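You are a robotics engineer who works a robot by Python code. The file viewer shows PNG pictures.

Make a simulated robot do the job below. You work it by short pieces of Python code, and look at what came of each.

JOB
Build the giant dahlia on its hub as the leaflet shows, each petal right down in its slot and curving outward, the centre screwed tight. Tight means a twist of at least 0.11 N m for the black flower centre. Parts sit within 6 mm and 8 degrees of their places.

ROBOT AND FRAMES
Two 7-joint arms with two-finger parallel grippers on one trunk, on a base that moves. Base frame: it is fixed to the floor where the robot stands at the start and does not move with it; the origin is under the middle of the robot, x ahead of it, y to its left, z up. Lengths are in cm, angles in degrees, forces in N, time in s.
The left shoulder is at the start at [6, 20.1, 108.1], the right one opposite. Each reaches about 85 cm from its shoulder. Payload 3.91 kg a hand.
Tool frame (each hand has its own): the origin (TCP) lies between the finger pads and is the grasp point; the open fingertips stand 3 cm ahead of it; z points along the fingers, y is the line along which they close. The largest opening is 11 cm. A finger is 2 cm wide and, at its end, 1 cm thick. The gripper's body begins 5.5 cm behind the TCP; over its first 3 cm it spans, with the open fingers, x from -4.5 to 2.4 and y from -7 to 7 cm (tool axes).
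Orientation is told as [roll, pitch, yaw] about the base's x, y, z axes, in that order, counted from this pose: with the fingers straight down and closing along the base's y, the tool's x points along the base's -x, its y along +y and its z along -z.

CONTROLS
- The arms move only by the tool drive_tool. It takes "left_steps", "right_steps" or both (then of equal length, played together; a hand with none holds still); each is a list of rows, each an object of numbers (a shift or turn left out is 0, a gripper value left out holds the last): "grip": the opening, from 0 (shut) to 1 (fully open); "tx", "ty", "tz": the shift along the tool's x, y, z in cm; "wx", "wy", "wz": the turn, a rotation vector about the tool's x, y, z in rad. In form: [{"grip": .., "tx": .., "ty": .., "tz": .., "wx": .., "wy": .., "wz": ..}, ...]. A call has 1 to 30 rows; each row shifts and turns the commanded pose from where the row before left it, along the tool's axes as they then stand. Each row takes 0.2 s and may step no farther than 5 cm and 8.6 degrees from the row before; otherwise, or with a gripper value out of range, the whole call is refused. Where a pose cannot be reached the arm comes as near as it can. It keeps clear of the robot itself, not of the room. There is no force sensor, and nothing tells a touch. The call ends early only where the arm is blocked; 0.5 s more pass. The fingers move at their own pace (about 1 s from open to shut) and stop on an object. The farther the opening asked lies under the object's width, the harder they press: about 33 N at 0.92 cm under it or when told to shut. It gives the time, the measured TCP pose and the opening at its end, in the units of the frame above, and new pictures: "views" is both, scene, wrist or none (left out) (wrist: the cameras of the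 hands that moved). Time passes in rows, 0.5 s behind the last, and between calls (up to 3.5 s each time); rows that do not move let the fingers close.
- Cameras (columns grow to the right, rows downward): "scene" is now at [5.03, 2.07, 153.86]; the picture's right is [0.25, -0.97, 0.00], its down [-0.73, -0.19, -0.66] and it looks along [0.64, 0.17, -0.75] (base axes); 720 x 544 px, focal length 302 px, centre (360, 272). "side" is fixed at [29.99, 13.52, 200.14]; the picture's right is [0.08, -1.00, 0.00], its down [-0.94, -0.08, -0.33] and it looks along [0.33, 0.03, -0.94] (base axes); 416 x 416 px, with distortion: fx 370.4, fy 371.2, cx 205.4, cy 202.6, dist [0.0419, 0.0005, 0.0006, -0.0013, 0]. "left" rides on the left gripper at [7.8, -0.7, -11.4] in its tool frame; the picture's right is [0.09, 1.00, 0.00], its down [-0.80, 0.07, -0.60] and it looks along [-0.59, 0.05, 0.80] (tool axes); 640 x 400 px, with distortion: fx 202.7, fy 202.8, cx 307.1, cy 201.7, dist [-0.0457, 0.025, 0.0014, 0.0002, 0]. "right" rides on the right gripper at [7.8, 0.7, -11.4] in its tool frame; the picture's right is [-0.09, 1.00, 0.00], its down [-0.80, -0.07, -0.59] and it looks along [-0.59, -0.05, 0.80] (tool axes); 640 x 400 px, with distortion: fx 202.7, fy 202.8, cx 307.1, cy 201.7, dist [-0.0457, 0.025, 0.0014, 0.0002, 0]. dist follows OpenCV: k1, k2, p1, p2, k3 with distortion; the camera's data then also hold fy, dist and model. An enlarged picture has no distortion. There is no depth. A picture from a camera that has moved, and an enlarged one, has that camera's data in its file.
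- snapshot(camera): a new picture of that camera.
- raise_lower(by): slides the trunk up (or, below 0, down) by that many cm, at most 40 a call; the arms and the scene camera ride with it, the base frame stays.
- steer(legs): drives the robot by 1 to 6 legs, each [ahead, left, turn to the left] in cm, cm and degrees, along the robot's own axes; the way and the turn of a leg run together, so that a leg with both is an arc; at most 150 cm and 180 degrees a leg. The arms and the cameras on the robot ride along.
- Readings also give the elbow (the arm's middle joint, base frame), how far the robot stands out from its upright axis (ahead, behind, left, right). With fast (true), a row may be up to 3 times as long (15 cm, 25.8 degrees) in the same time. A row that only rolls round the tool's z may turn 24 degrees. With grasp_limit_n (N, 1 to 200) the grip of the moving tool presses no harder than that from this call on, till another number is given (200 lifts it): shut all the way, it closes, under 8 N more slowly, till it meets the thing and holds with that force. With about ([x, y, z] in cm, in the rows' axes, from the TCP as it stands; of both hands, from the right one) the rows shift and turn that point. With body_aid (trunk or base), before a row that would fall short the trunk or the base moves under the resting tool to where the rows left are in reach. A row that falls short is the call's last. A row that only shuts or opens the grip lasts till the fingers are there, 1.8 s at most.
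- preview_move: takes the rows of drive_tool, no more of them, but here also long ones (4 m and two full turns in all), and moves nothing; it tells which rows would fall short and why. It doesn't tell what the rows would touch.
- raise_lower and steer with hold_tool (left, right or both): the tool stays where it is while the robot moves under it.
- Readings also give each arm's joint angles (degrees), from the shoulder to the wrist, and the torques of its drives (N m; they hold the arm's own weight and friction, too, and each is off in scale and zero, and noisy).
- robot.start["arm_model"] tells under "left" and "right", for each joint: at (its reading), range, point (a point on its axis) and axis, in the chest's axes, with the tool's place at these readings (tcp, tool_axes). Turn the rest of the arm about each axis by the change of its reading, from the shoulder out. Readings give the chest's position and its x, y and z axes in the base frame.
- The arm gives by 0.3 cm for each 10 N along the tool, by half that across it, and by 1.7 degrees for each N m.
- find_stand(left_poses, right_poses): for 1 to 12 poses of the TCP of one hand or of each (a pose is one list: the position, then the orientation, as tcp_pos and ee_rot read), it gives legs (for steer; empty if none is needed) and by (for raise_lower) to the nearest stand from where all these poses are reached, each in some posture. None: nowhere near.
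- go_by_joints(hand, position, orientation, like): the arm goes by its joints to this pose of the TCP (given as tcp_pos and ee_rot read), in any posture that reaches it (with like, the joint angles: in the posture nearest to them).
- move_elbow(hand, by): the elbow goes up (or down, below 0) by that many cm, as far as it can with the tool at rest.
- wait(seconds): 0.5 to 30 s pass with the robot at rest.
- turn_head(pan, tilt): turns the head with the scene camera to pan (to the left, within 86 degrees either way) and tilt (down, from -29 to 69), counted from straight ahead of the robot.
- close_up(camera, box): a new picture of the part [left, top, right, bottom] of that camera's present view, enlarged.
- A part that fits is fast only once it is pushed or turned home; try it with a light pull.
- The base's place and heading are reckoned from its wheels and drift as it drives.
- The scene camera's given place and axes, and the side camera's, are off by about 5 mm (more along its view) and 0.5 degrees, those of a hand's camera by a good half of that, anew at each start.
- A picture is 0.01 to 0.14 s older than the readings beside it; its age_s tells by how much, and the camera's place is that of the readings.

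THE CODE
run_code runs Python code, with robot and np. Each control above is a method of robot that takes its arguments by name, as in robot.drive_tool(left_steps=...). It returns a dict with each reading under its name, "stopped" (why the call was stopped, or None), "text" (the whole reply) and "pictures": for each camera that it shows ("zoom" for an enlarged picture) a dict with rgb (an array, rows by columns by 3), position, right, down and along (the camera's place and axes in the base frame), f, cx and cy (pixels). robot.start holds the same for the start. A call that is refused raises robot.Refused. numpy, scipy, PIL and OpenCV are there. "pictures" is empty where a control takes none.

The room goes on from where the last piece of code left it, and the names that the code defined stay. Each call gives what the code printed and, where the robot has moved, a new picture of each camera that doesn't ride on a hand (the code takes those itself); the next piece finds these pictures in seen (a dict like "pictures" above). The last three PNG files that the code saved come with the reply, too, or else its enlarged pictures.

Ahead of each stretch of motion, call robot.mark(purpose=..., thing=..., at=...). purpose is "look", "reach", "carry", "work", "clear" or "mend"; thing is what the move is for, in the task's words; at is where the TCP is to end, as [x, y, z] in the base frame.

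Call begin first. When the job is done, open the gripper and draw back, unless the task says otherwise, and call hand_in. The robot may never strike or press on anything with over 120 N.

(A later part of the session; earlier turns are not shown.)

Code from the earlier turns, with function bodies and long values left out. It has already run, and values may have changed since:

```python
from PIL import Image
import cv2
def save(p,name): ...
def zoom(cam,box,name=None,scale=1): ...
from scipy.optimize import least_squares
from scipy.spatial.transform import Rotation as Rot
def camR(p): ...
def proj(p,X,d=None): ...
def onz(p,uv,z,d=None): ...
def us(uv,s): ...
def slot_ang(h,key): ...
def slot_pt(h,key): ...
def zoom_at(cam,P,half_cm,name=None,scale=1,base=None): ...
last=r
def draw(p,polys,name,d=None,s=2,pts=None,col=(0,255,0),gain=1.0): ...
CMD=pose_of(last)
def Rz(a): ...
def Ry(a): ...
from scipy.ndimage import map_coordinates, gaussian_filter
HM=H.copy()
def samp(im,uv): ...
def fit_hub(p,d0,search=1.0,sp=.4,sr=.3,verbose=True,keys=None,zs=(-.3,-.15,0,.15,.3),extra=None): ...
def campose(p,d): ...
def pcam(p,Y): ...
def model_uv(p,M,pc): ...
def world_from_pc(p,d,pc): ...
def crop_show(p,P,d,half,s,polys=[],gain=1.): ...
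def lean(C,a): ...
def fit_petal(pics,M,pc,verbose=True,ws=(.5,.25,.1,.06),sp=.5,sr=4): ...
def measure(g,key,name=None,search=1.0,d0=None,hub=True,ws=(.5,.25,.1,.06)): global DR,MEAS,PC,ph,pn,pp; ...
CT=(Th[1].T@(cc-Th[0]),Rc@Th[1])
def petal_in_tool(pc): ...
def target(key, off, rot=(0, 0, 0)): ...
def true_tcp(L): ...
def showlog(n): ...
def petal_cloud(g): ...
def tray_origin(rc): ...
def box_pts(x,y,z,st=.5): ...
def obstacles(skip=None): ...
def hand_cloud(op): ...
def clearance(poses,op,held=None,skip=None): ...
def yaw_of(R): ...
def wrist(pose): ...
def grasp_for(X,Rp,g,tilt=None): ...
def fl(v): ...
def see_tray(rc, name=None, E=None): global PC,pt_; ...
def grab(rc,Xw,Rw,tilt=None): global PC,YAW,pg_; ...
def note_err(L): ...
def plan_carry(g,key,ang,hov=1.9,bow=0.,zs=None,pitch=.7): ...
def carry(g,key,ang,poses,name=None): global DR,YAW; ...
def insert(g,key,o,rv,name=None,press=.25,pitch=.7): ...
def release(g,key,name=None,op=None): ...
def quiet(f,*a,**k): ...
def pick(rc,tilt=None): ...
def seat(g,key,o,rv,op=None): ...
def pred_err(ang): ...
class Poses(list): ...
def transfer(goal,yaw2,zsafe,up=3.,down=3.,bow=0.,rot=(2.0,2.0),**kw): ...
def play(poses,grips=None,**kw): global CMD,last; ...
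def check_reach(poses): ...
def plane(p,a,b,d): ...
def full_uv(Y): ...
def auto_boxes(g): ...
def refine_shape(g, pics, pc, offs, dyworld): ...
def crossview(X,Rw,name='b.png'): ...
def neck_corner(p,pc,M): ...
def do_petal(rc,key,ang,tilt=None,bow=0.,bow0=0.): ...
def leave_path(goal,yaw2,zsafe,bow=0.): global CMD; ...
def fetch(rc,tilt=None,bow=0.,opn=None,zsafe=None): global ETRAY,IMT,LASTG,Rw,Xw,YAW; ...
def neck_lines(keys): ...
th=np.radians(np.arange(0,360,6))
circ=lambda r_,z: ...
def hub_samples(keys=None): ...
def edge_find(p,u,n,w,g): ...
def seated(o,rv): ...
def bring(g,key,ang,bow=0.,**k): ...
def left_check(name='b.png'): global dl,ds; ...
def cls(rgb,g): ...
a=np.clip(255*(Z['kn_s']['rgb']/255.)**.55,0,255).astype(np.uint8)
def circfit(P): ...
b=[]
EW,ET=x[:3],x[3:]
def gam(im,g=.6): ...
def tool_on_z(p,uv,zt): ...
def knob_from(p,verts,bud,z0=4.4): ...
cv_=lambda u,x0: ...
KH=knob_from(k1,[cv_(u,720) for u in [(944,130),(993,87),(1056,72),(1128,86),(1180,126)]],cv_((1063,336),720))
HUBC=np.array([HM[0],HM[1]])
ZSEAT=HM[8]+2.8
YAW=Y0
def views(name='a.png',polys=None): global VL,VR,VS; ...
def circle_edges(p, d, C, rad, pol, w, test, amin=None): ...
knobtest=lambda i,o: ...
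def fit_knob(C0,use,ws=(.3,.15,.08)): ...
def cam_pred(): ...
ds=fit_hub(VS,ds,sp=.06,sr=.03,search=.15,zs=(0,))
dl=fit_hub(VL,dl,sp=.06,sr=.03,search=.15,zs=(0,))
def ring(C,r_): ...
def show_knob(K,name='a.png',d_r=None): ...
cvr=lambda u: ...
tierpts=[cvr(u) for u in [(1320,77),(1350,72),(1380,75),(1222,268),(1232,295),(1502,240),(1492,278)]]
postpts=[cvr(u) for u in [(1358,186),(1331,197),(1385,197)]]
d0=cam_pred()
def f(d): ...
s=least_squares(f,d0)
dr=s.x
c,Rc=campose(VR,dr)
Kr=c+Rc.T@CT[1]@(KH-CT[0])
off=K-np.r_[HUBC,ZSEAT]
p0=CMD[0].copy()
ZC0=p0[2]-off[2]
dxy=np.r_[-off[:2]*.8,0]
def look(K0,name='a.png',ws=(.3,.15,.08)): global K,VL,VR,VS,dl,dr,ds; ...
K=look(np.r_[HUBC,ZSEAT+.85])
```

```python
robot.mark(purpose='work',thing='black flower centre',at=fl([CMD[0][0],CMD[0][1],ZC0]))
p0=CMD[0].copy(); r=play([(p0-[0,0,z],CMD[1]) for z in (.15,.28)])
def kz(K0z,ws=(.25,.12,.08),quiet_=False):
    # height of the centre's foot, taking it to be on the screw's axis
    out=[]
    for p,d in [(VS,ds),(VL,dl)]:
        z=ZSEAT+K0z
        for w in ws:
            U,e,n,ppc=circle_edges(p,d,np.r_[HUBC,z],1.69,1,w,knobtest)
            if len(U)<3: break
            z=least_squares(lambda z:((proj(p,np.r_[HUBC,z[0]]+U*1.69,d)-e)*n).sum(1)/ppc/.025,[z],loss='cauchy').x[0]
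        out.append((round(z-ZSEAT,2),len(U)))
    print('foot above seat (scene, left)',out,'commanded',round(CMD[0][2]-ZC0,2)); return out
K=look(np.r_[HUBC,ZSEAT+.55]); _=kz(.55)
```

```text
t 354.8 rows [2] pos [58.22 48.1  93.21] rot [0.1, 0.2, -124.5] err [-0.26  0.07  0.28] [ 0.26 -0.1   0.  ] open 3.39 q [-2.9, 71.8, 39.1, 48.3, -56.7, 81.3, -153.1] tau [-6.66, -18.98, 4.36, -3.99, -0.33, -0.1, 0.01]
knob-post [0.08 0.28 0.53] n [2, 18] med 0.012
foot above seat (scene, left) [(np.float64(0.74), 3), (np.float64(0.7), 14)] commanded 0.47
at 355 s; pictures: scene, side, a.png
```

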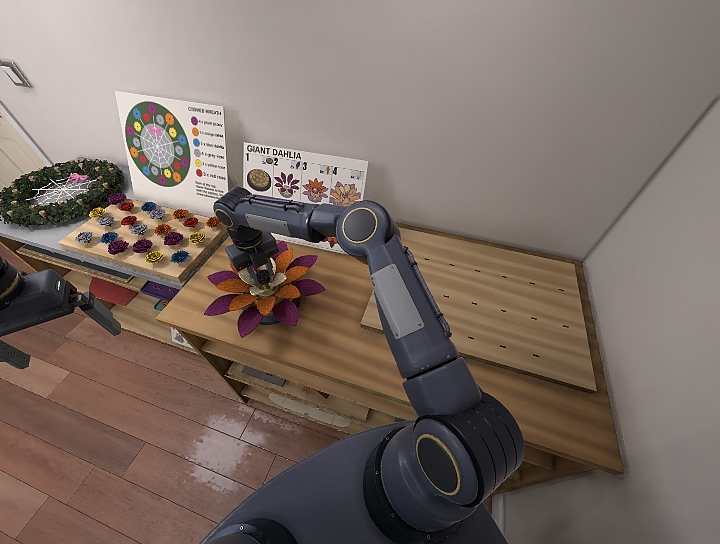

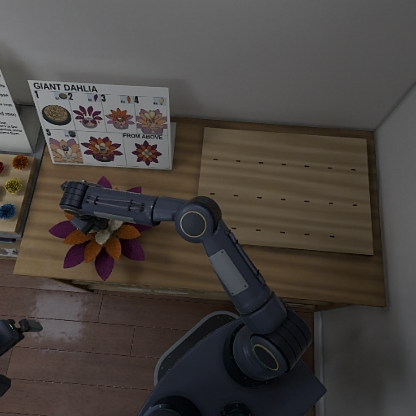

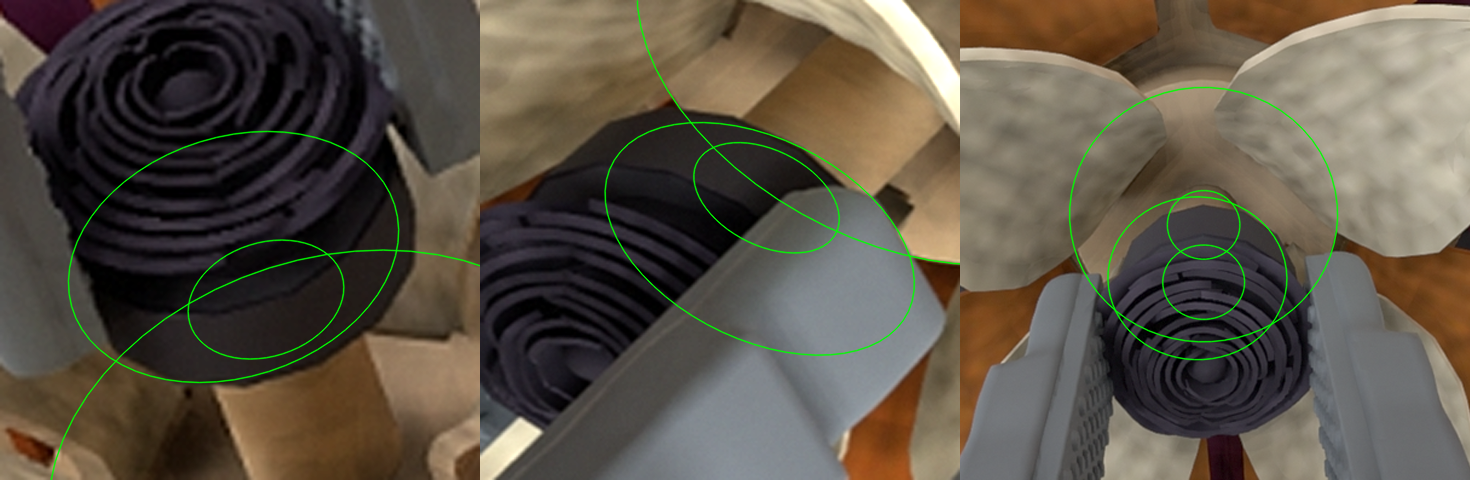

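```python
for p,d in [(VS,ds),(VL,dl)]:
    c=np.array(p['position']); u=(c[:2]-HUBC)/np.linalg.norm(c[:2]-HUBC)
    for P in [np.r_[HUBC+u*1.69,ZSEAT+1.1],np.r_[HUBC+u*.8,ZSEAT-1.5]]:
        q=proj(p,P,d)[0].astype(int); print(p['rgb'][q[1]-1:q[1]+2,q[0]-1:q[0]+2].mean((0,1)),end=' ')
print()
knobtest=lambda i,o:(i.max(-1)<70)&(i[...,2]>.6*i[...,0])&(o[...,2]<.9*o[...,0])&(o[...,0]>i[...,0]+15)
K=fit_knob(np.r_[HUBC,ZSEAT+.55],[(VS,ds),(VL,dl)]); _=kz(.55); show_knob(K)
```

```text
[23.56 19.11 18.  ] [66.33 44.89 23.22] [17.78 15.11 13.22] [91.89 70.22 44.89] 
knob-post [ 0.02 -0.01  0.65] n [63, 41] med 0.009
foot above seat (scene, left) [(np.float64(0.66), 62), (np.float64(0.66), 41)] commanded 0.47
at 355 s; pictures: a.png
```

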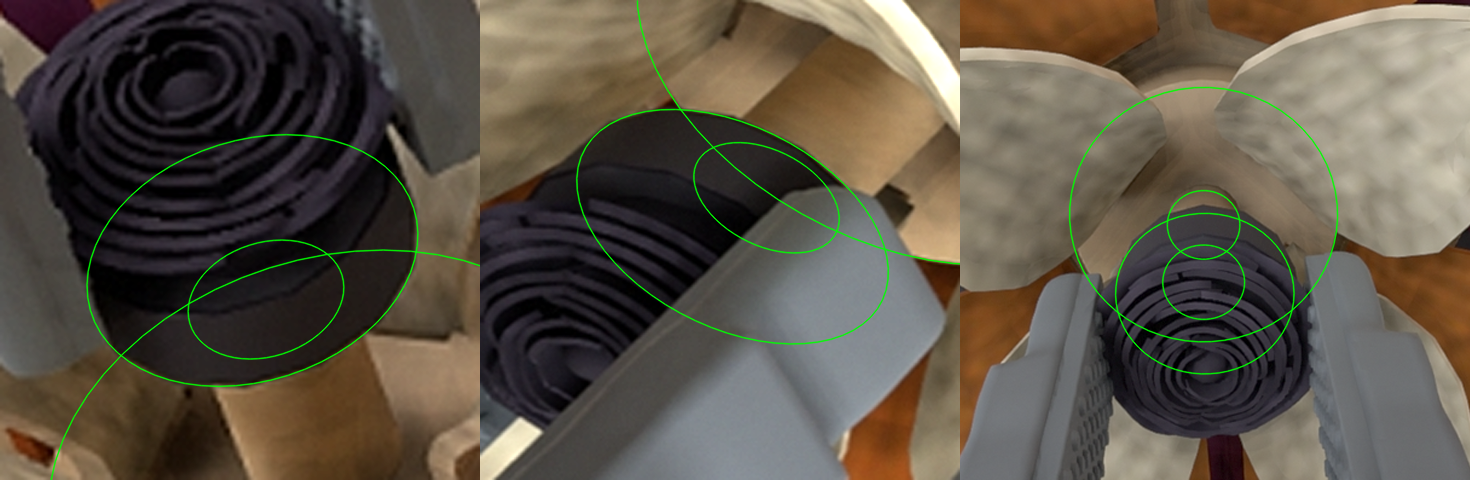

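```python
p0=CMD[0].copy(); r=play([(p0-[0,0,.2],CMD[1])])
K=look(np.r_[HUBC,ZSEAT+.55]); _=kz(.55)
```

```text
t 355.3 rows [1] pos [58.21 48.09 93.2 ] rot [0.0, 0.4, -124.7] err [-0.27  0.06  0.47] [ 0.48 -0.13 -0.2 ] open 3.39 q [-2.8, 71.7, 39.1, 48.6, -56.8, 80.9, -153.0] tau [-5.47, -16.38, 3.34, -2.2, -0.16, 0.21, 0.12]
knob-post [ 0.  -0.   0.6] n [61, 41] med 0.012
foot above seat (scene, left) [(np.float64(0.6), 61), (np.float64(0.59), 41)] commanded 0.27
at 355 s; pictures: scene, side, a.png
```

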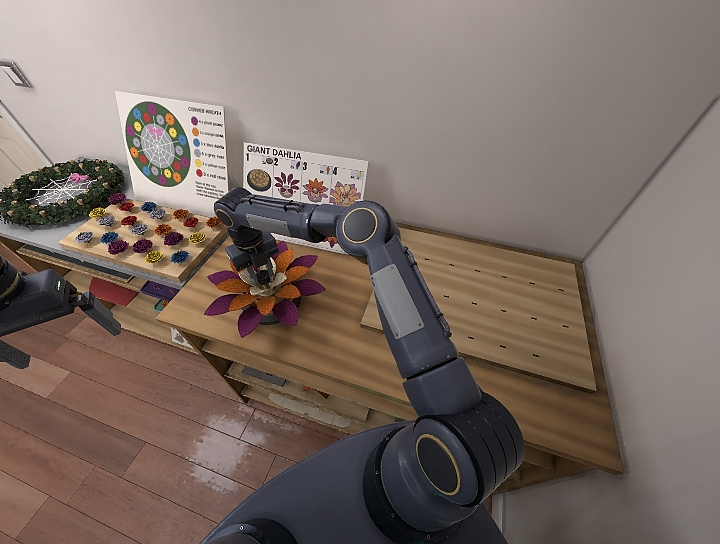

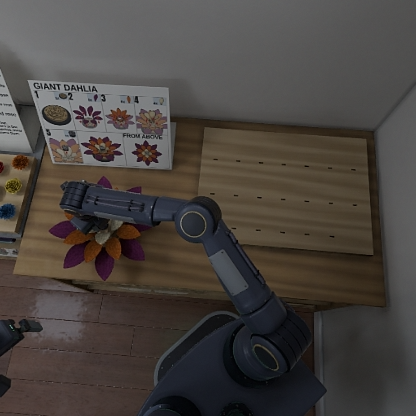

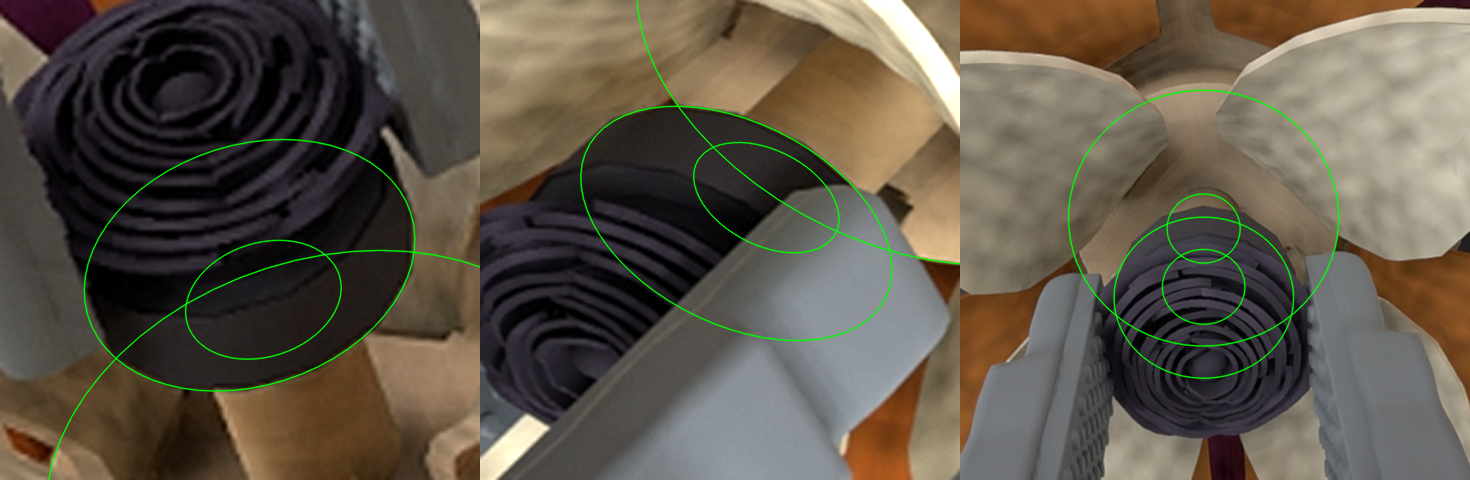

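```python
def roll_poses(deg,mx=23.,ease=(8,16)):
    e=[a for a in ease]; tot=abs(deg)
    while e and 2*sum(e)>tot*.8: e.pop()
    mid=tot-2*sum(e); n=max(1,int(np.ceil(mid/mx))); steps=e+[mid/n]*n+e[::-1]
    return [(CMD[0].copy(),CMD[1]@Rz(np.sign(deg)*a)) for a in np.cumsum(steps)]
def rows_from(cur,poses,grips=None):
    p,R=cur; rows=[]
    for i,(p2,R2) in enumerate(poses):
        t=R.T@(p2-p); w=Rot.from_matrix(R.T@R2).as_rotvec(); t[np.abs(t)<1e-9]=0; w[np.abs(w)<1e-9]=0
        row=dict(tx=float(t[0]),ty=float(t[1]),tz=float(t[2]),wx=float(w[0]),wy=float(w[1]),wz=float(w[2]))
        if grips is not None and grips[i] is not None: row['grip']=float(np.clip(grips[i],0,1))
        rows.append(row); p,R=p2,R2
    return rows
TURNED=0
def roll(deg,**k):
    global YAW
    P=roll_poses(deg,**k); check_reach(P); r=play(P); YAW-=deg; return r
def tips(name=None):
    # petal tips in the head camera, to see whether the hub turns
    return zoom('scene',[195,235,335,345])
TIP0=tips()
r=roll(180); TURNED+=180
K=look(np.r_[HUBC,ZSEAT+.5]); _=kz(.5)
def hub_turn():
    t=tips(); out=[]
    for k in (3,4,5):
        P=slot_pt(HM,(0,k))+Rz(slot_ang(HM,(0,k)))@Ry(3.5)@[9.5,0,5.7]; u0=proj(TIP0,P,ds)[0].astype(int); h=34
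        A=TIP0['rgb'][u0[1]-h:u0[1]+h,u0[0]-h:u0[0]+h]; m=cv2.matchTemplate(t['rgb'],A,cv2.TM_CCOEFF_NORMED); j=np.unravel_index(m.argmax(),m.shape)
        Q=onz(t,(j[1]+h,j[0]+h),P[2],ds); P0=onz(TIP0,u0,P[2],ds); out.append((fl((Q-P0)[:2]),round(float(m.max()),2)))
    print('outer petals moved',out)
hub_turn()
```

```text
t 357.6 rows [10] pos [58.16 47.94 93.06] rot [0.0, 0.1, 55.5] err [-0.32 -0.09  0.33] [ 0.07  0.16 -0.  ] open 3.39 q [-10.9, 68.2, 16.2, 47.9, -35.5, 75.0, 20.0] tau [-6.13, -18.0, 2.42, -5.5, -0.43, -0.44, 0.08]
knob-post [0.03 0.   0.51] n [61, 38] med 0.012
foot above seat (scene, left) [(np.float64(0.54), 60), (np.float64(0.53), 38)] commanded 0.27
outer petals moved [([0.02, -0.02], 0.99), ([0.02, -0.01], 0.98), ([0.02, -0.01], 0.96)]
at 358 s; pictures: scene, side, a.png
```

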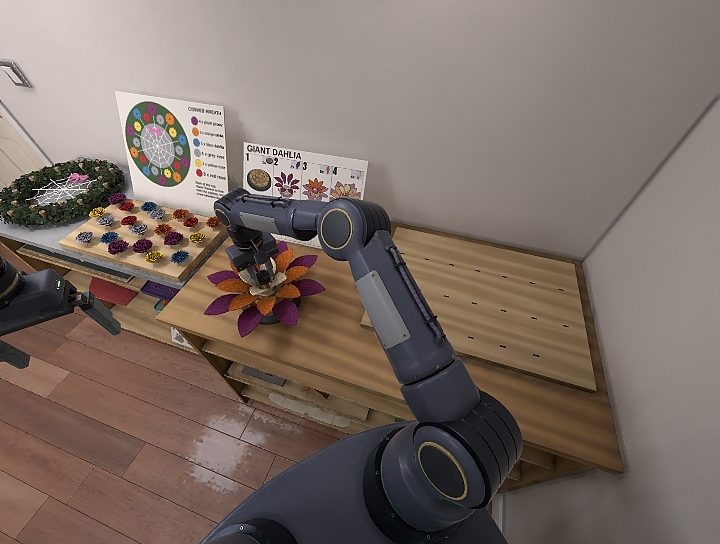

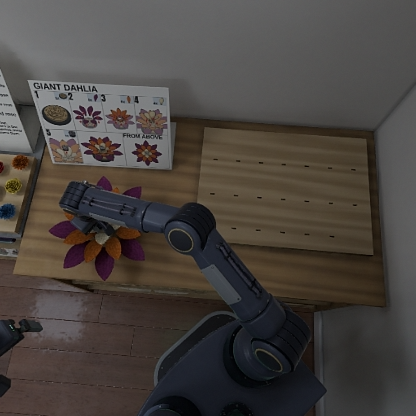

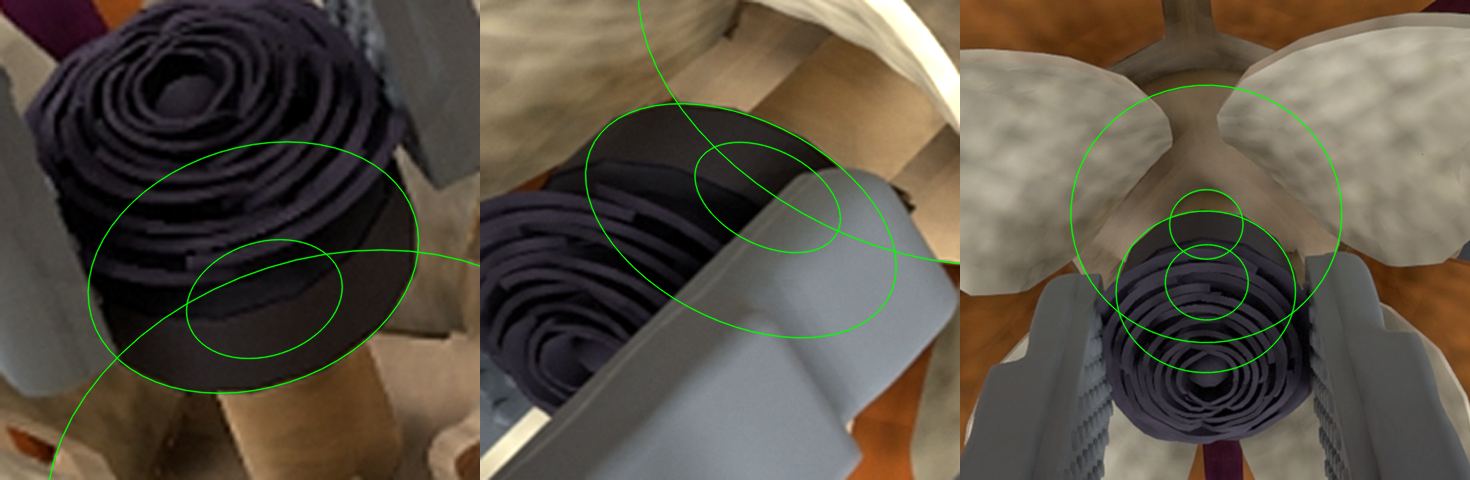

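```python
def status(z0,name='a.png'):
    global K
    K=look(np.r_[HUBC,ZSEAT+z0],name,ws=(.15,.1,.08)); out=kz(z0,ws=(.15,.1,.08)); hub_turn(); print('turned',TURNED); return np.mean([a[0] for a in out])
def regrip(back,op=4.1):
    global YAW
    P=roll_poses(-back); check_reach(P)
    r=play([CMD]+P+[P[-1]],[op/11]+[None]*len(P)+[0.0]); YAW+=back; return r
def stroke(deg,dz=.06,**k):
    global YAW,TURNED
    P=roll_poses(deg,**k); P=[(p-[0,0,dz],R) for p,R in P]; check_reach(P); r=play(P); YAW-=deg; TURNED+=deg; return r
r=stroke(150,0); z=status(.47)
r=regrip(338); assert abs(r['right_opening']-3.39)<.12
z=status(z)
r=stroke(338); z=status(z-.12)
```

```text
t 359.7 rows [9] pos [58.26 47.98 93.03] rot [0.0, 0.0, -94.7] err [-0.22 -0.05  0.3 ] [ 0.15  0.1  -0.2 ] open 3.4 q [-20.0, 67.7, -7.4, 48.1, -13.1, 70.6, 161.4] tau [-6.55, -19.44, 1.31, -6.63, -0.44, -0.47, 0.04]
knob-post [ 0.02 -0.01  0.48] n [42, 25] med 0.012
foot above seat (scene, left) [(np.float64(0.48), 42), (np.float64(0.5), 26)] commanded 0.27
outer petals moved [([0.01, -0.03], 0.98), ([-0.01, 0.02], 0.96), ([-0.01, 0.01], 0.93)]
turned 330
t 365.0 rows [19] pos [58.28 48.02 93.03] rot [0.4, 0.0, -116.4] err [-0.2  -0.01  0.3 ] [-0.03 -0.26  0.1 ] open 3.41 q [-2.4, 72.8, 40.8, 48.1, -58.8, 81.8, -161.0] tau [-6.76, -19.5, 5.17, -3.11, 0.01, 0.08, 0.1]
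knob-post [0.01 0.   0.46] n [57, 34] med 0.013
foot above seat (scene, left) [(np.float64(0.46), 56), (np.float64(0.48), 34)] commanded 0.27
outer petals moved [([0.01, -0.01], 0.99), ([0.01, -0.01], 0.99), ([-0.0, 0.02], 0.95)]
turned 330
t 368.8 rows [17] pos [58.26 47.92 92.9 ] rot [-0.2, 0.1, -94.8] err [-0.22 -0.11  0.23] [ 0.27  0.29 -0.3 ] open 3.41 q [-20.0, 67.5, -7.7, 48.6, -12.6, 70.2, 161.3] tau [-6.53, -21.4, 0.9, -6.32, -0.5, 0.22, 0.1]
knob-post [0.19 0.14 0.13] n [42, 19] med 0.012
foot above seat (scene, left) [(np.float64(0.36), 41), (np.float64(0.32), 12)] commanded 0.21
outer petals moved [([0.02, 0.01], 0.98), ([0.02, 0.02], 0.98), ([0.03, 0.01], 0.94)]
turned 668
at 369 s; pictures: scene, side, a.png
```

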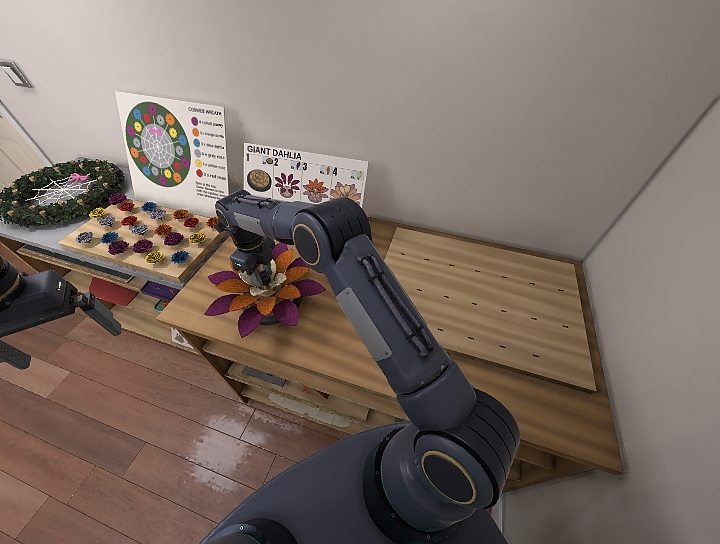

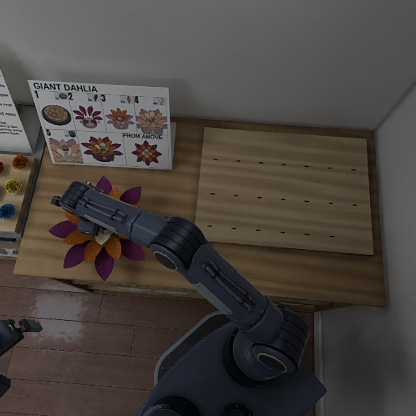

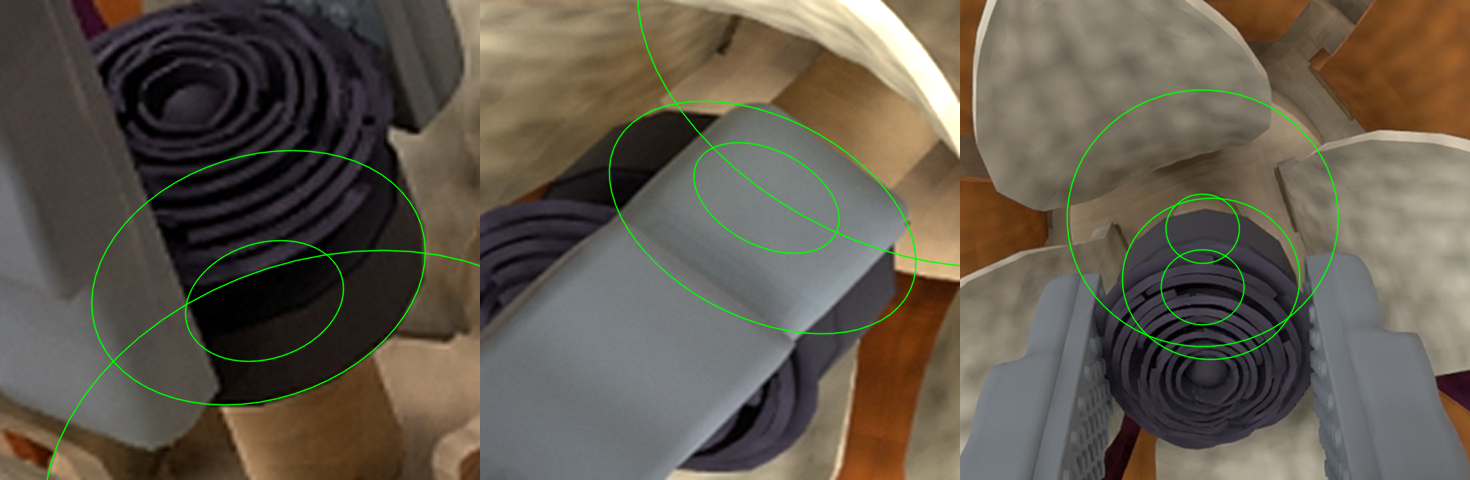

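```python
def status(z0,name='a.png'):
    global VL,VS,VR,dr
    C=np.r_[HUBC,89.3]; VL=zoom_at('left',C,5); VS=zoom_at('scene',C,9); VR=zoom('right',[225,105,395,211]); dr=cam_pred()
    out=kz(z0,ws=(.15,.1,.08)); z=out[0][0]; show_knob(np.r_[HUBC,ZSEAT+z],name); hub_turn(); print('turned',TURNED); return z
z=.36
for i in range(2):
    r=regrip(338); assert abs(r['right_opening']-3.4)<.12
    r=stroke(338,.1); z2=status(z-.12); assert z2<z-.06; z=z2
```

```text
t 374.4 rows [19] pos [58.28 47.97 92.9 ] rot [-0.1, -0.2, -116.3] err [-0.2  -0.06  0.23] [0.02 0.28 0.2 ] open 3.37 q [-2.5, 72.8, 40.1, 47.8, -57.7, 81.6, -161.5] tau [-6.56, -19.84, 4.46, -4.7, -0.49, -0.21, 0.06]
t 378.3 rows [17] pos [58.34 48.1  92.71] rot [0.0, 0.0, -94.7] err [-0.14  0.07  0.14] [ 0.15  0.1  -0.2 ] open 3.37 q [-19.6, 67.6, -6.6, 48.5, -13.8, 70.2, 161.9] tau [-5.37, -20.3, 0.69, -6.69, -0.77, 0.04, 0.11]
foot above seat (scene, left) [(np.float64(0.21), 36), (np.float64(0.25), 11)] commanded 0.11
outer petals moved [([0.01, -0.02], 0.98), ([0.02, -0.01], 0.97), ([0.02, -0.02], 0.93)]
turned 1006
t 383.4 rows [19] pos [58.33 48.05 92.73] rot [0.0, -0.2, -116.2] err [-0.15  0.02  0.16] [-0.03  0.19  0.3 ] open 3.39 q [-2.1, 72.9, 41.0, 48.2, -58.6, 81.8, -161.3] tau [-6.49, -19.72, 4.91, -4.37, -0.5, -0.28, 0.04]
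t 387.2 rows [17] pos [58.19 48.02 92.64] rot [0.0, 0.1, -94.6] err [-0.29 -0.01  0.17] [ 0.25  0.09 -0.1 ] open 3.4 q [-20.0, 67.9, -7.8, 48.3, -12.8, 70.3, 161.3] tau [-6.96, -19.72, 1.31, -7.06, -0.25, -0.5, 0.07]
foot above seat (scene, left) [(np.float64(0.12), 35), (np.float64(0.07), 15)] commanded 0.01
outer petals moved [([0.03, -0.02], 0.98), ([0.02, 0.02], 0.95), ([0.02, 0.02], 0.92)]
turned 1344
at 387 s; pictures: scene, side, a.png
```

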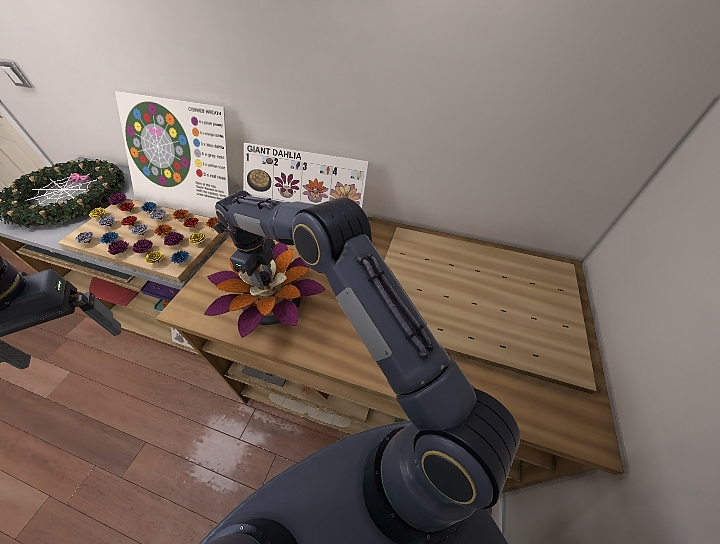

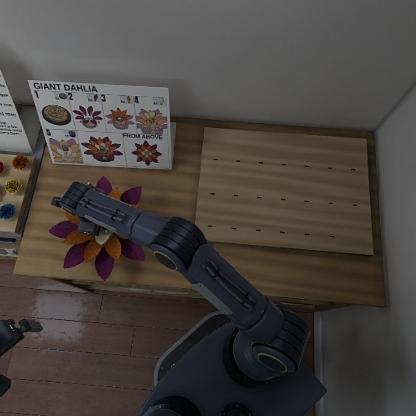

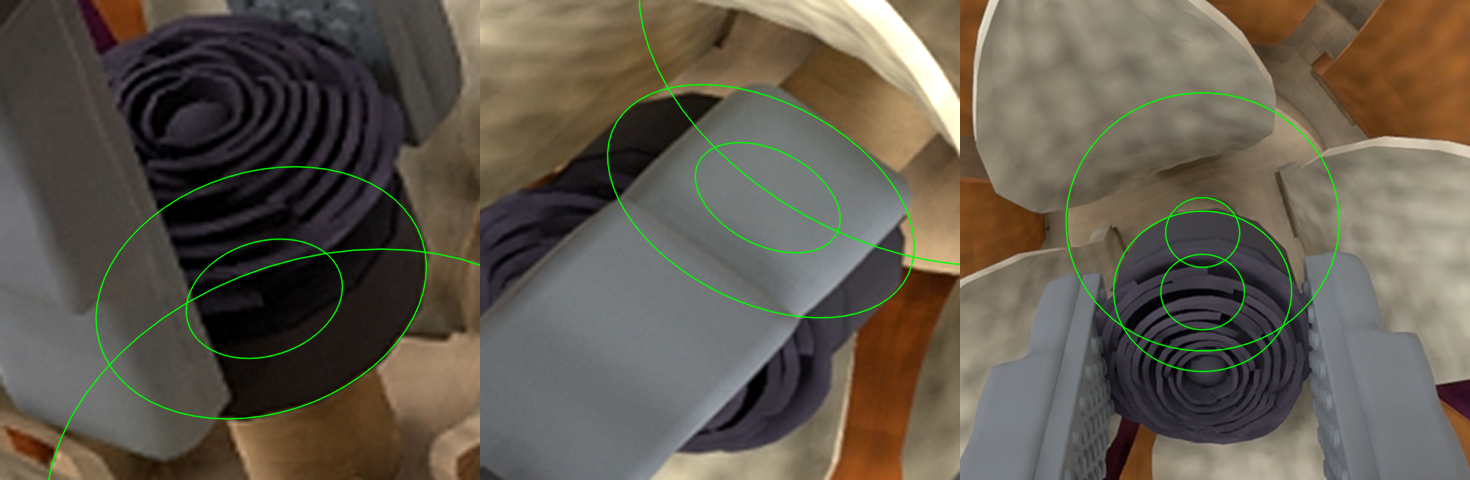

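```python
def rose():
    p=zoom('right',[255,150,365,219]); zt=1.85
    gx,gy=np.meshgrid(np.linspace(-2,2,200),np.linspace(-2,2,200)); P=np.c_[gx.ravel()-.5,gy.ravel()-.16,np.full(gx.size,zt)]
    uv=pcam(p,(P-CT[0])@CT[1].T); g_=np.log(gaussian_filter(p['rgb'].astype(float).mean(2),1)+6); im=samp(g_,uv).reshape(200,200); return (im-gaussian_filter(im,10)).astype(np.float32)
def slip(a,b):
    best=(-1,0)
    for an in np.arange(-60,60.1,1.):
        M=cv2.getRotationMatrix2D((100,100),an,1); t=cv2.warpAffine(a,M,(200,200))[45:155,45:155]; m=cv2.matchTemplate(b[25:175,25:175],t,cv2.TM_CCOEFF_NORMED).max()
        if m>best[0]: best=(float(m),an)
    print('slip in the fingers',best[1],'deg, match',round(best[0],2)); return best
r=regrip(338); assert abs(r['right_opening']-3.4)<.12
RO=rose(); print([robot.snapshot(camera='right').get('right_joint torques',[None]*7)[6] for _ in range(4)])
r=stroke(260,.06); z=status(z-.09); RO2=rose(); _=slip(RO,RO2); RO=RO2
```

```text
t 392.3 rows [19] pos [58.18 47.98 92.69] rot [0.0, -0.2, -116.2] err [-0.3  -0.05  0.22] [-0.03  0.19  0.3 ] open 3.38 q [-2.0, 73.1, 41.3, 48.1, -58.9, 81.9, -161.1] tau [-6.58, -19.42, 4.62, -4.06, -0.35, -0.11, -0.01]
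[None, None, None, None]
t 395.6 rows [14] pos [58.15 47.99 92.55] rot [0.0, 0.1, -16.2] err [-0.33 -0.04  0.14] [0.18 0.2  0.3 ] open 3.38 q [-14.0, 67.9, 7.4, 48.2, -27.3, 72.3, 88.6] tau [-7.61, -18.93, 3.04, -6.16, 0.0, 0.21, 0.25]
foot above seat (scene, left) [(np.float64(0.09), 18), (np.float64(0.26), 52)] commanded -0.05
outer petals moved [([0.0, 0.01], 0.97), ([0.01, 0.01], 0.96), ([0.01, 0.0], 0.94)]
turned 1604
slip in the fingers -18.0 deg, match 0.28
at 396 s; pictures: scene, side, a.png
```

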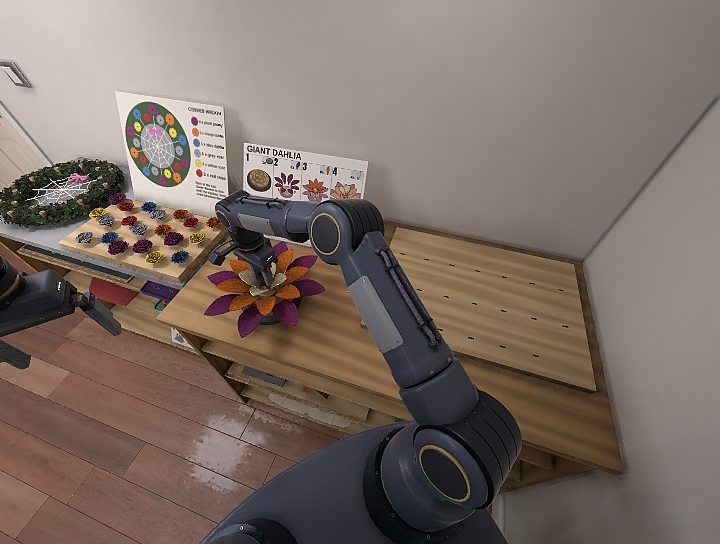

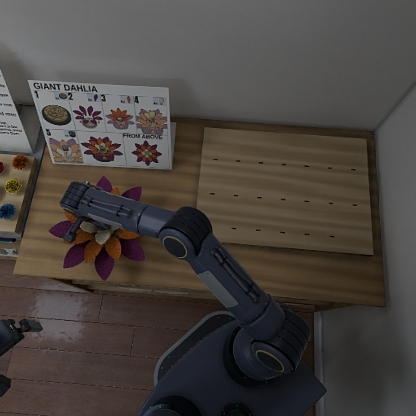

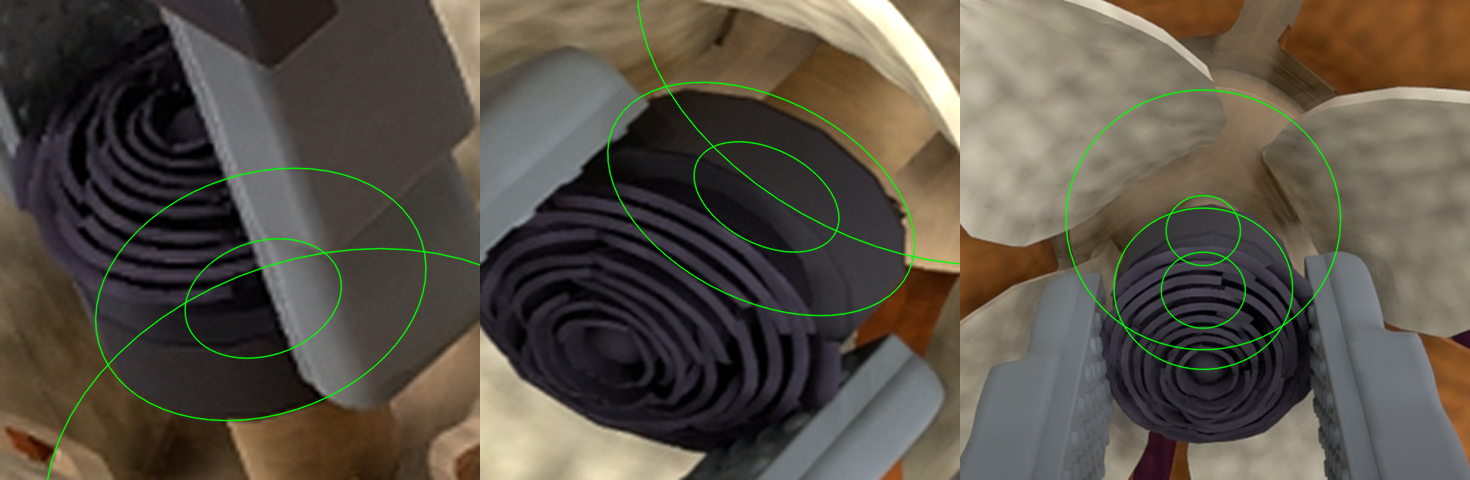

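```python
import glob,os
fs=sorted(glob.glob('*_zoom.png'),key=lambda s:int(s.split('_')[0])); print(fs[-12:])
ims=[np.array(Image.open(f).convert('RGB')) for f in fs[-7:]]
print([ (f,i.shape) for f,i in zip(fs[-7:],ims)])
a,b=ims[-6],ims[-1]
save(cv2.resize(np.hstack([gam(a,.5)[:,90:560],gam(b,.5)[:,90:560]]),None,fx=1.6,fy=1.6,interpolation=cv2.INTER_CUBIC),'a.png')
```

```text
[]
[]
Traceback (most recent call last):
  File "code90", line 5, in <module>
    a,b=ims[-6],ims[-1]
        ~~~^^^^
IndexError: list index out of range
at 396 s; pictures: none, as the robot has not moved
```

```python
print(os.getcwd(),len(os.listdir('.')),sorted(os.listdir('.'))[:20])
fs=sorted(glob.glob('**/*_zoom.png',recursive=True),key=lambda s:int(os.path.basename(s).split('_')[0])); print(fs[-8:])
pnow=zoom('right',[255,150,365,219]); save(cv2.resize(gam(pnow['rgb'],.5)[:,90:560],None,fx=1.6,fy=1.6,interpolation=cv2.INTER_CUBIC),'a.png')
```

```text
/workdir/runs/start0 10 ['.link', '.mark', '.new', '.shown', 'a.png', 'b.png', 'c.png', 'now.json', 'pics', 'printed.txt']
['pics/752_zoom.png', 'pics/753_zoom.png', 'pics/757_zoom.png', 'pics/765_zoom.png', 'pics/767_zoom.png', 'pics/768_zoom.png', 'pics/769_zoom.png', 'pics/770_zoom.png']
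at 396 s; pictures: a.png
```

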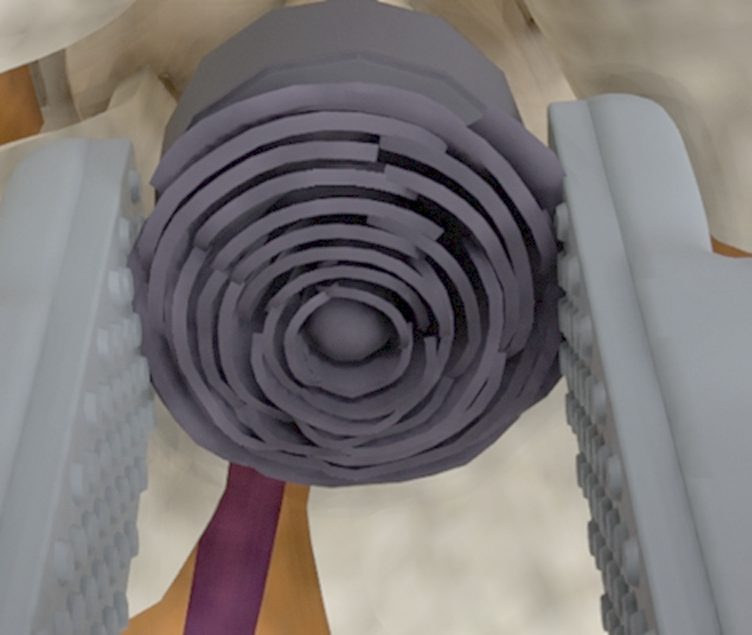

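```python
print(last['text'])
from PIL import Image
import os
print(os.getcwd(), sorted(os.listdir('pics'))[-5:] if os.path.isdir('pics') else None)
```

```text
time_s: 395.6
left_tcp_pos: [23.67, 55.62, 113.79]
left_ee_rot: [0.1, 0.0, 44.9]
left_opening: 11.01
left_joint angles: [-6.3, 12.4, -1.5, 89.1, -19.9, 80.8, 8.4]
left_joint torques: [-2.6, -6.34, 2.39, -5.94, 0.04, 0.12, -0.01]
left_elbow: [-1.11, 36.88, 139.21]
right_tcp_pos: [58.15, 47.99, 92.55]
right_ee_rot: [0.0, 0.1, -16.2]
right_opening: 3.38
right_joint angles: [-14.0, 67.9, 7.4, 48.2, -27.3, 72.3, 88.6]
right_joint torques: [-7.61, -18.93, 3.04, -6.16, 0.0, 0.21, 0.25]
right_elbow: [48.9, 19.44, 122.7]
right joints allow a turn about the tool's z of: [90.0, -270.0]
trunk travel left (down, up): [-52.5, 6.5]
robot x, y, heading: [10.77, 5.91, 45.2]
stands out: [69.1, 28.7, 37.3, 28.7]
chest position: [11.24, 6.14, 108.09]
chest axes: [[0.7069, 0.7073, -0.0024], [-0.7073, 0.7069, -0.0005], [0.0013, 0.002, 1.0]]
head pan, tilt: [-27.1, 49.9]
/workdir/runs/start0 ['771_scene.png', '771_side.json', '771_side.png', '772_zoom.json', '772_zoom.png']
at 396 s; pictures: none, as the robot has not moved
```

```python
A=np.array(Image.open('pics/757_zoom.png').convert('RGB')); B=np.array(Image.open('pics/770_zoom.png').convert('RGB'))
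print(A.shape,B.shape)
g=lambda a:(255*(a/255.)**.45).astype(np.uint8)
Image.fromarray(np.vstack([g(A),g(B)])).save('a.png')
```

```text
(397, 640, 3) (397, 640, 3)
at 396 s; pictures: a.png
```

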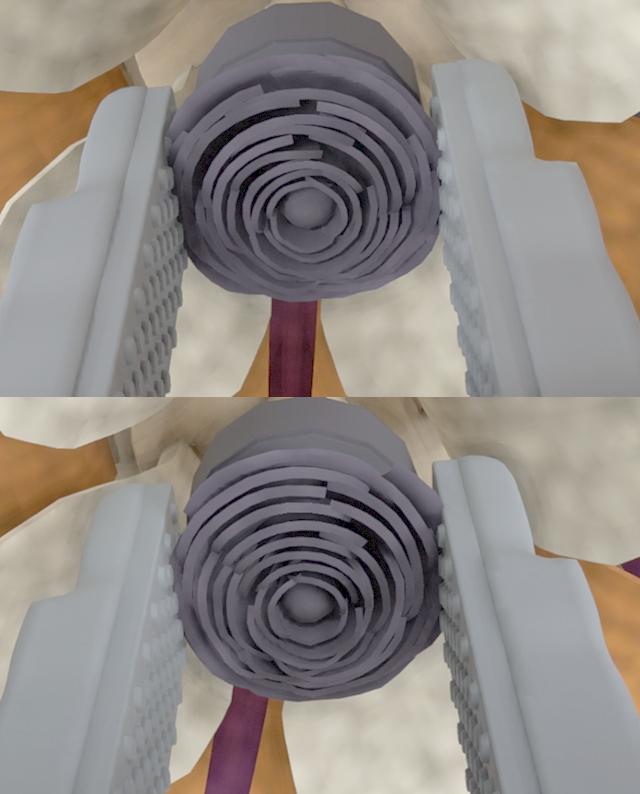

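```python
import json
def rose_from(rgb,pref):
    p=dict(pref); p['rgb']=rgb; zt=1.85
    gx,gy=np.meshgrid(np.linspace(-2,2,200),np.linspace(-2,2,200)); P=np.c_[gx.ravel()-.5,gy.ravel()-.16,np.full(gx.size,zt)]
    uv=pcam(p,(P-CT[0])@CT[1].T); g_=np.log(gaussian_filter(p['rgb'].astype(float).mean(2),1)+6); im=samp(g_,uv).reshape(200,200); return (im-gaussian_filter(im,10)).astype(np.float32)
ra=rose_from(A,pnow); rb=rose_from(B,pnow)
res=[]
for an in np.arange(-180,180,2.):
    M=cv2.getRotationMatrix2D((100,100),an,1); t=cv2.warpAffine(ra,M,(200,200))[45:155,45:155]; m=cv2.matchTemplate(rb[25:175,25:175],t,cv2.TM_CCOEFF_NORMED).max(); res.append((round(float(m),2),an))
print(sorted(res)[::-1][:14])
n=lambda a:np.clip(128+a*250,0,255).astype(np.uint8)
Image.fromarray(np.hstack([n(ra),n(rb)])).resize((1200,600)).save('a.png')
```

```text
[(0.28, np.float64(-12.0)), (0.28, np.float64(-16.0)), (0.28, np.float64(-18.0)), (0.28, np.float64(-20.0)), (0.28, np.float64(-22.0)), (0.28, np.float64(-24.0)), (0.27, np.float64(16.0)), (0.27, np.float64(14.0)), (0.27, np.float64(12.0)), (0.27, np.float64(-6.0)), (0.27, np.float64(-10.0)), (0.27, np.float64(-14.0)), (0.27, np.float64(-26.0)), (0.27, np.float64(-28.0))]
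at 396 s; pictures: a.png
```

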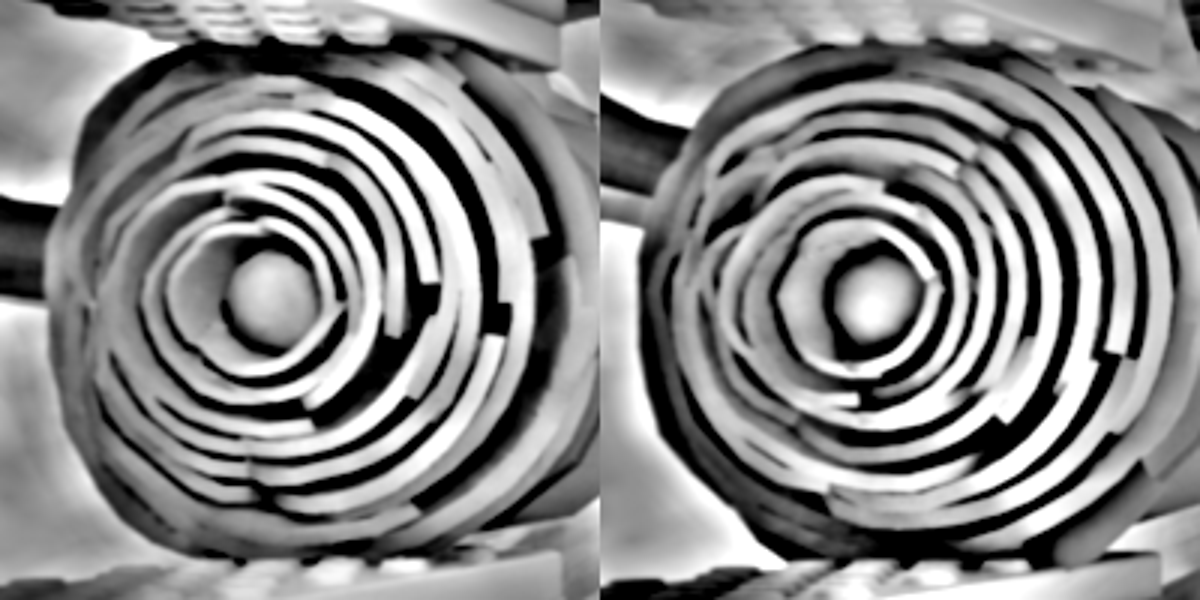

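```python
for i in range(5):
    s=robot.snapshot(camera='right'); print(s.get('time_s'), s.get('right_joint torques'), s.get('right_opening'))
RO=rose()
a=zoom_at('left',np.r_[HUBC,89.3],4); b=zoom_at('scene',np.r_[HUBC,89.3],6)
Image.fromarray(g(a['rgb'])).save('a.png'); Image.fromarray(g(b['rgb'])).save('b.png')
Image.fromarray(g(s['pictures']['right']['rgb'])).resize((1280,800)).save('c.png')
```

```text
None None None
None None None
None None None
None None None
None None None
at 396 s; pictures: a.png, b.png, c.png
```

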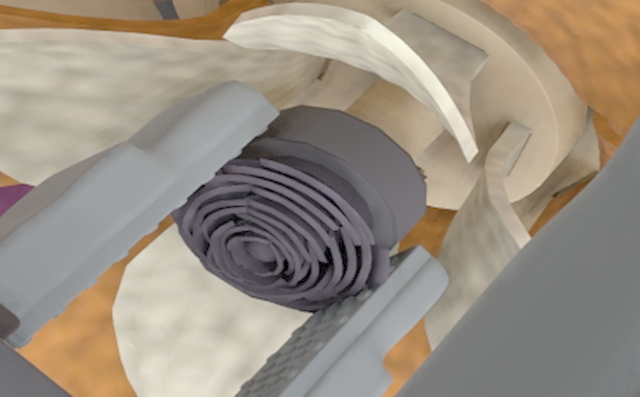

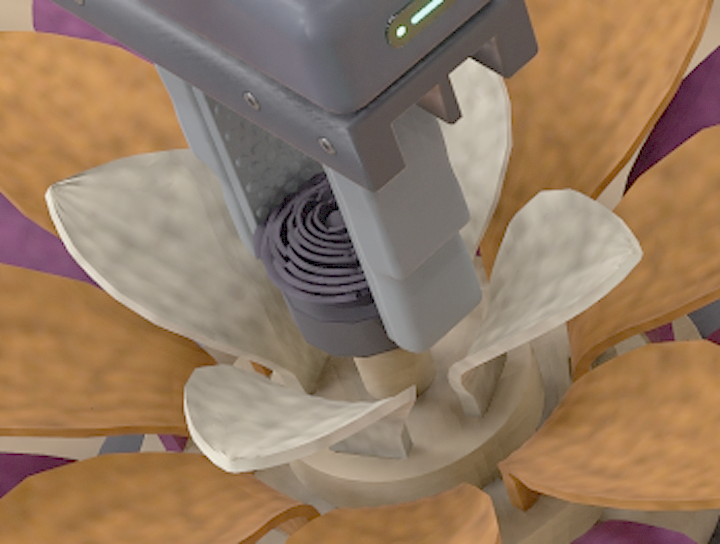

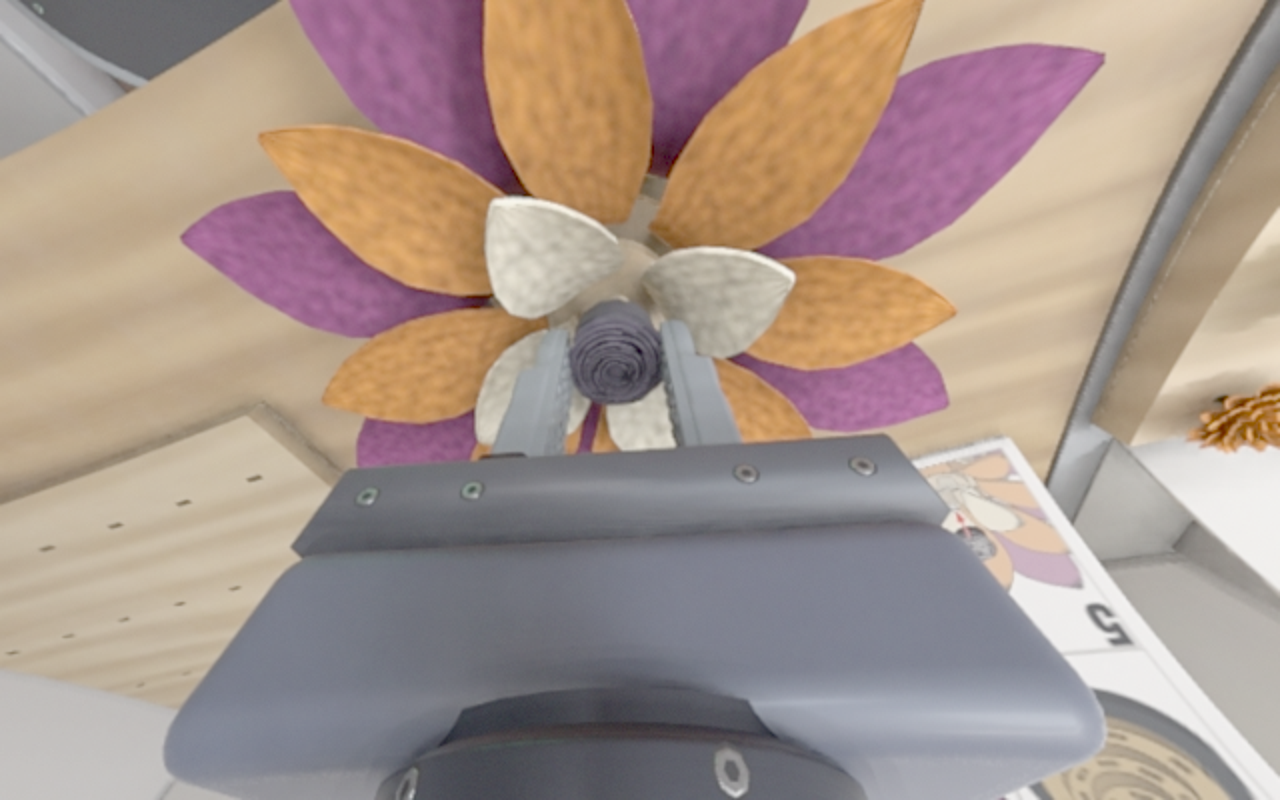

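```python
robot.mark(purpose='work',thing='black flower centre',at=[float(v) for v in CMD[0]])
S0=zoom_at('scene',np.r_[HUBC,90],3.5)
P=[(CMD[0].copy(),CMD[1]@Rz(a)) for a in (0,4,10,16,21,24)]
check_reach(P); r=play(P,[0.0]+[None]*5,grasp_limit_n=13); YAW-=24; TURNED+=24
R1=rose(); slip(RO,R1); hub_turn()
S1=zoom_at('scene',np.r_[HUBC,90],3.5)
pn=zoom('right',[255,150,365,219])
Image.fromarray(np.vstack([g(B),g(pn['rgb'])])).save('a.png')
Image.fromarray(np.hstack([g(S0['rgb']),g(S1['rgb'])])).save('b.png')
```

```text
t 397.1 rows [6] pos [58.13 47.98 92.57] rot [-0.3, -0.1, -39.9] err [-0.35 -0.05  0.16] [-0.14  0.22  0.6 ] open 3.39 q [-15.8, 67.9, 2.8, 48.0, -23.0, 71.9, 110.7] tau [-7.51, -19.33, 2.89, -6.71, 0.13, -0.42, 0.26]
slip in the fingers 18.0 deg, match 0.82
outer petals moved [([0.05, 0.03], 0.99), ([-0.01, 0.04], 0.97), ([-0.01, 0.03], 0.95)]
at 397 s; pictures: scene, side, a.png, b.png
```

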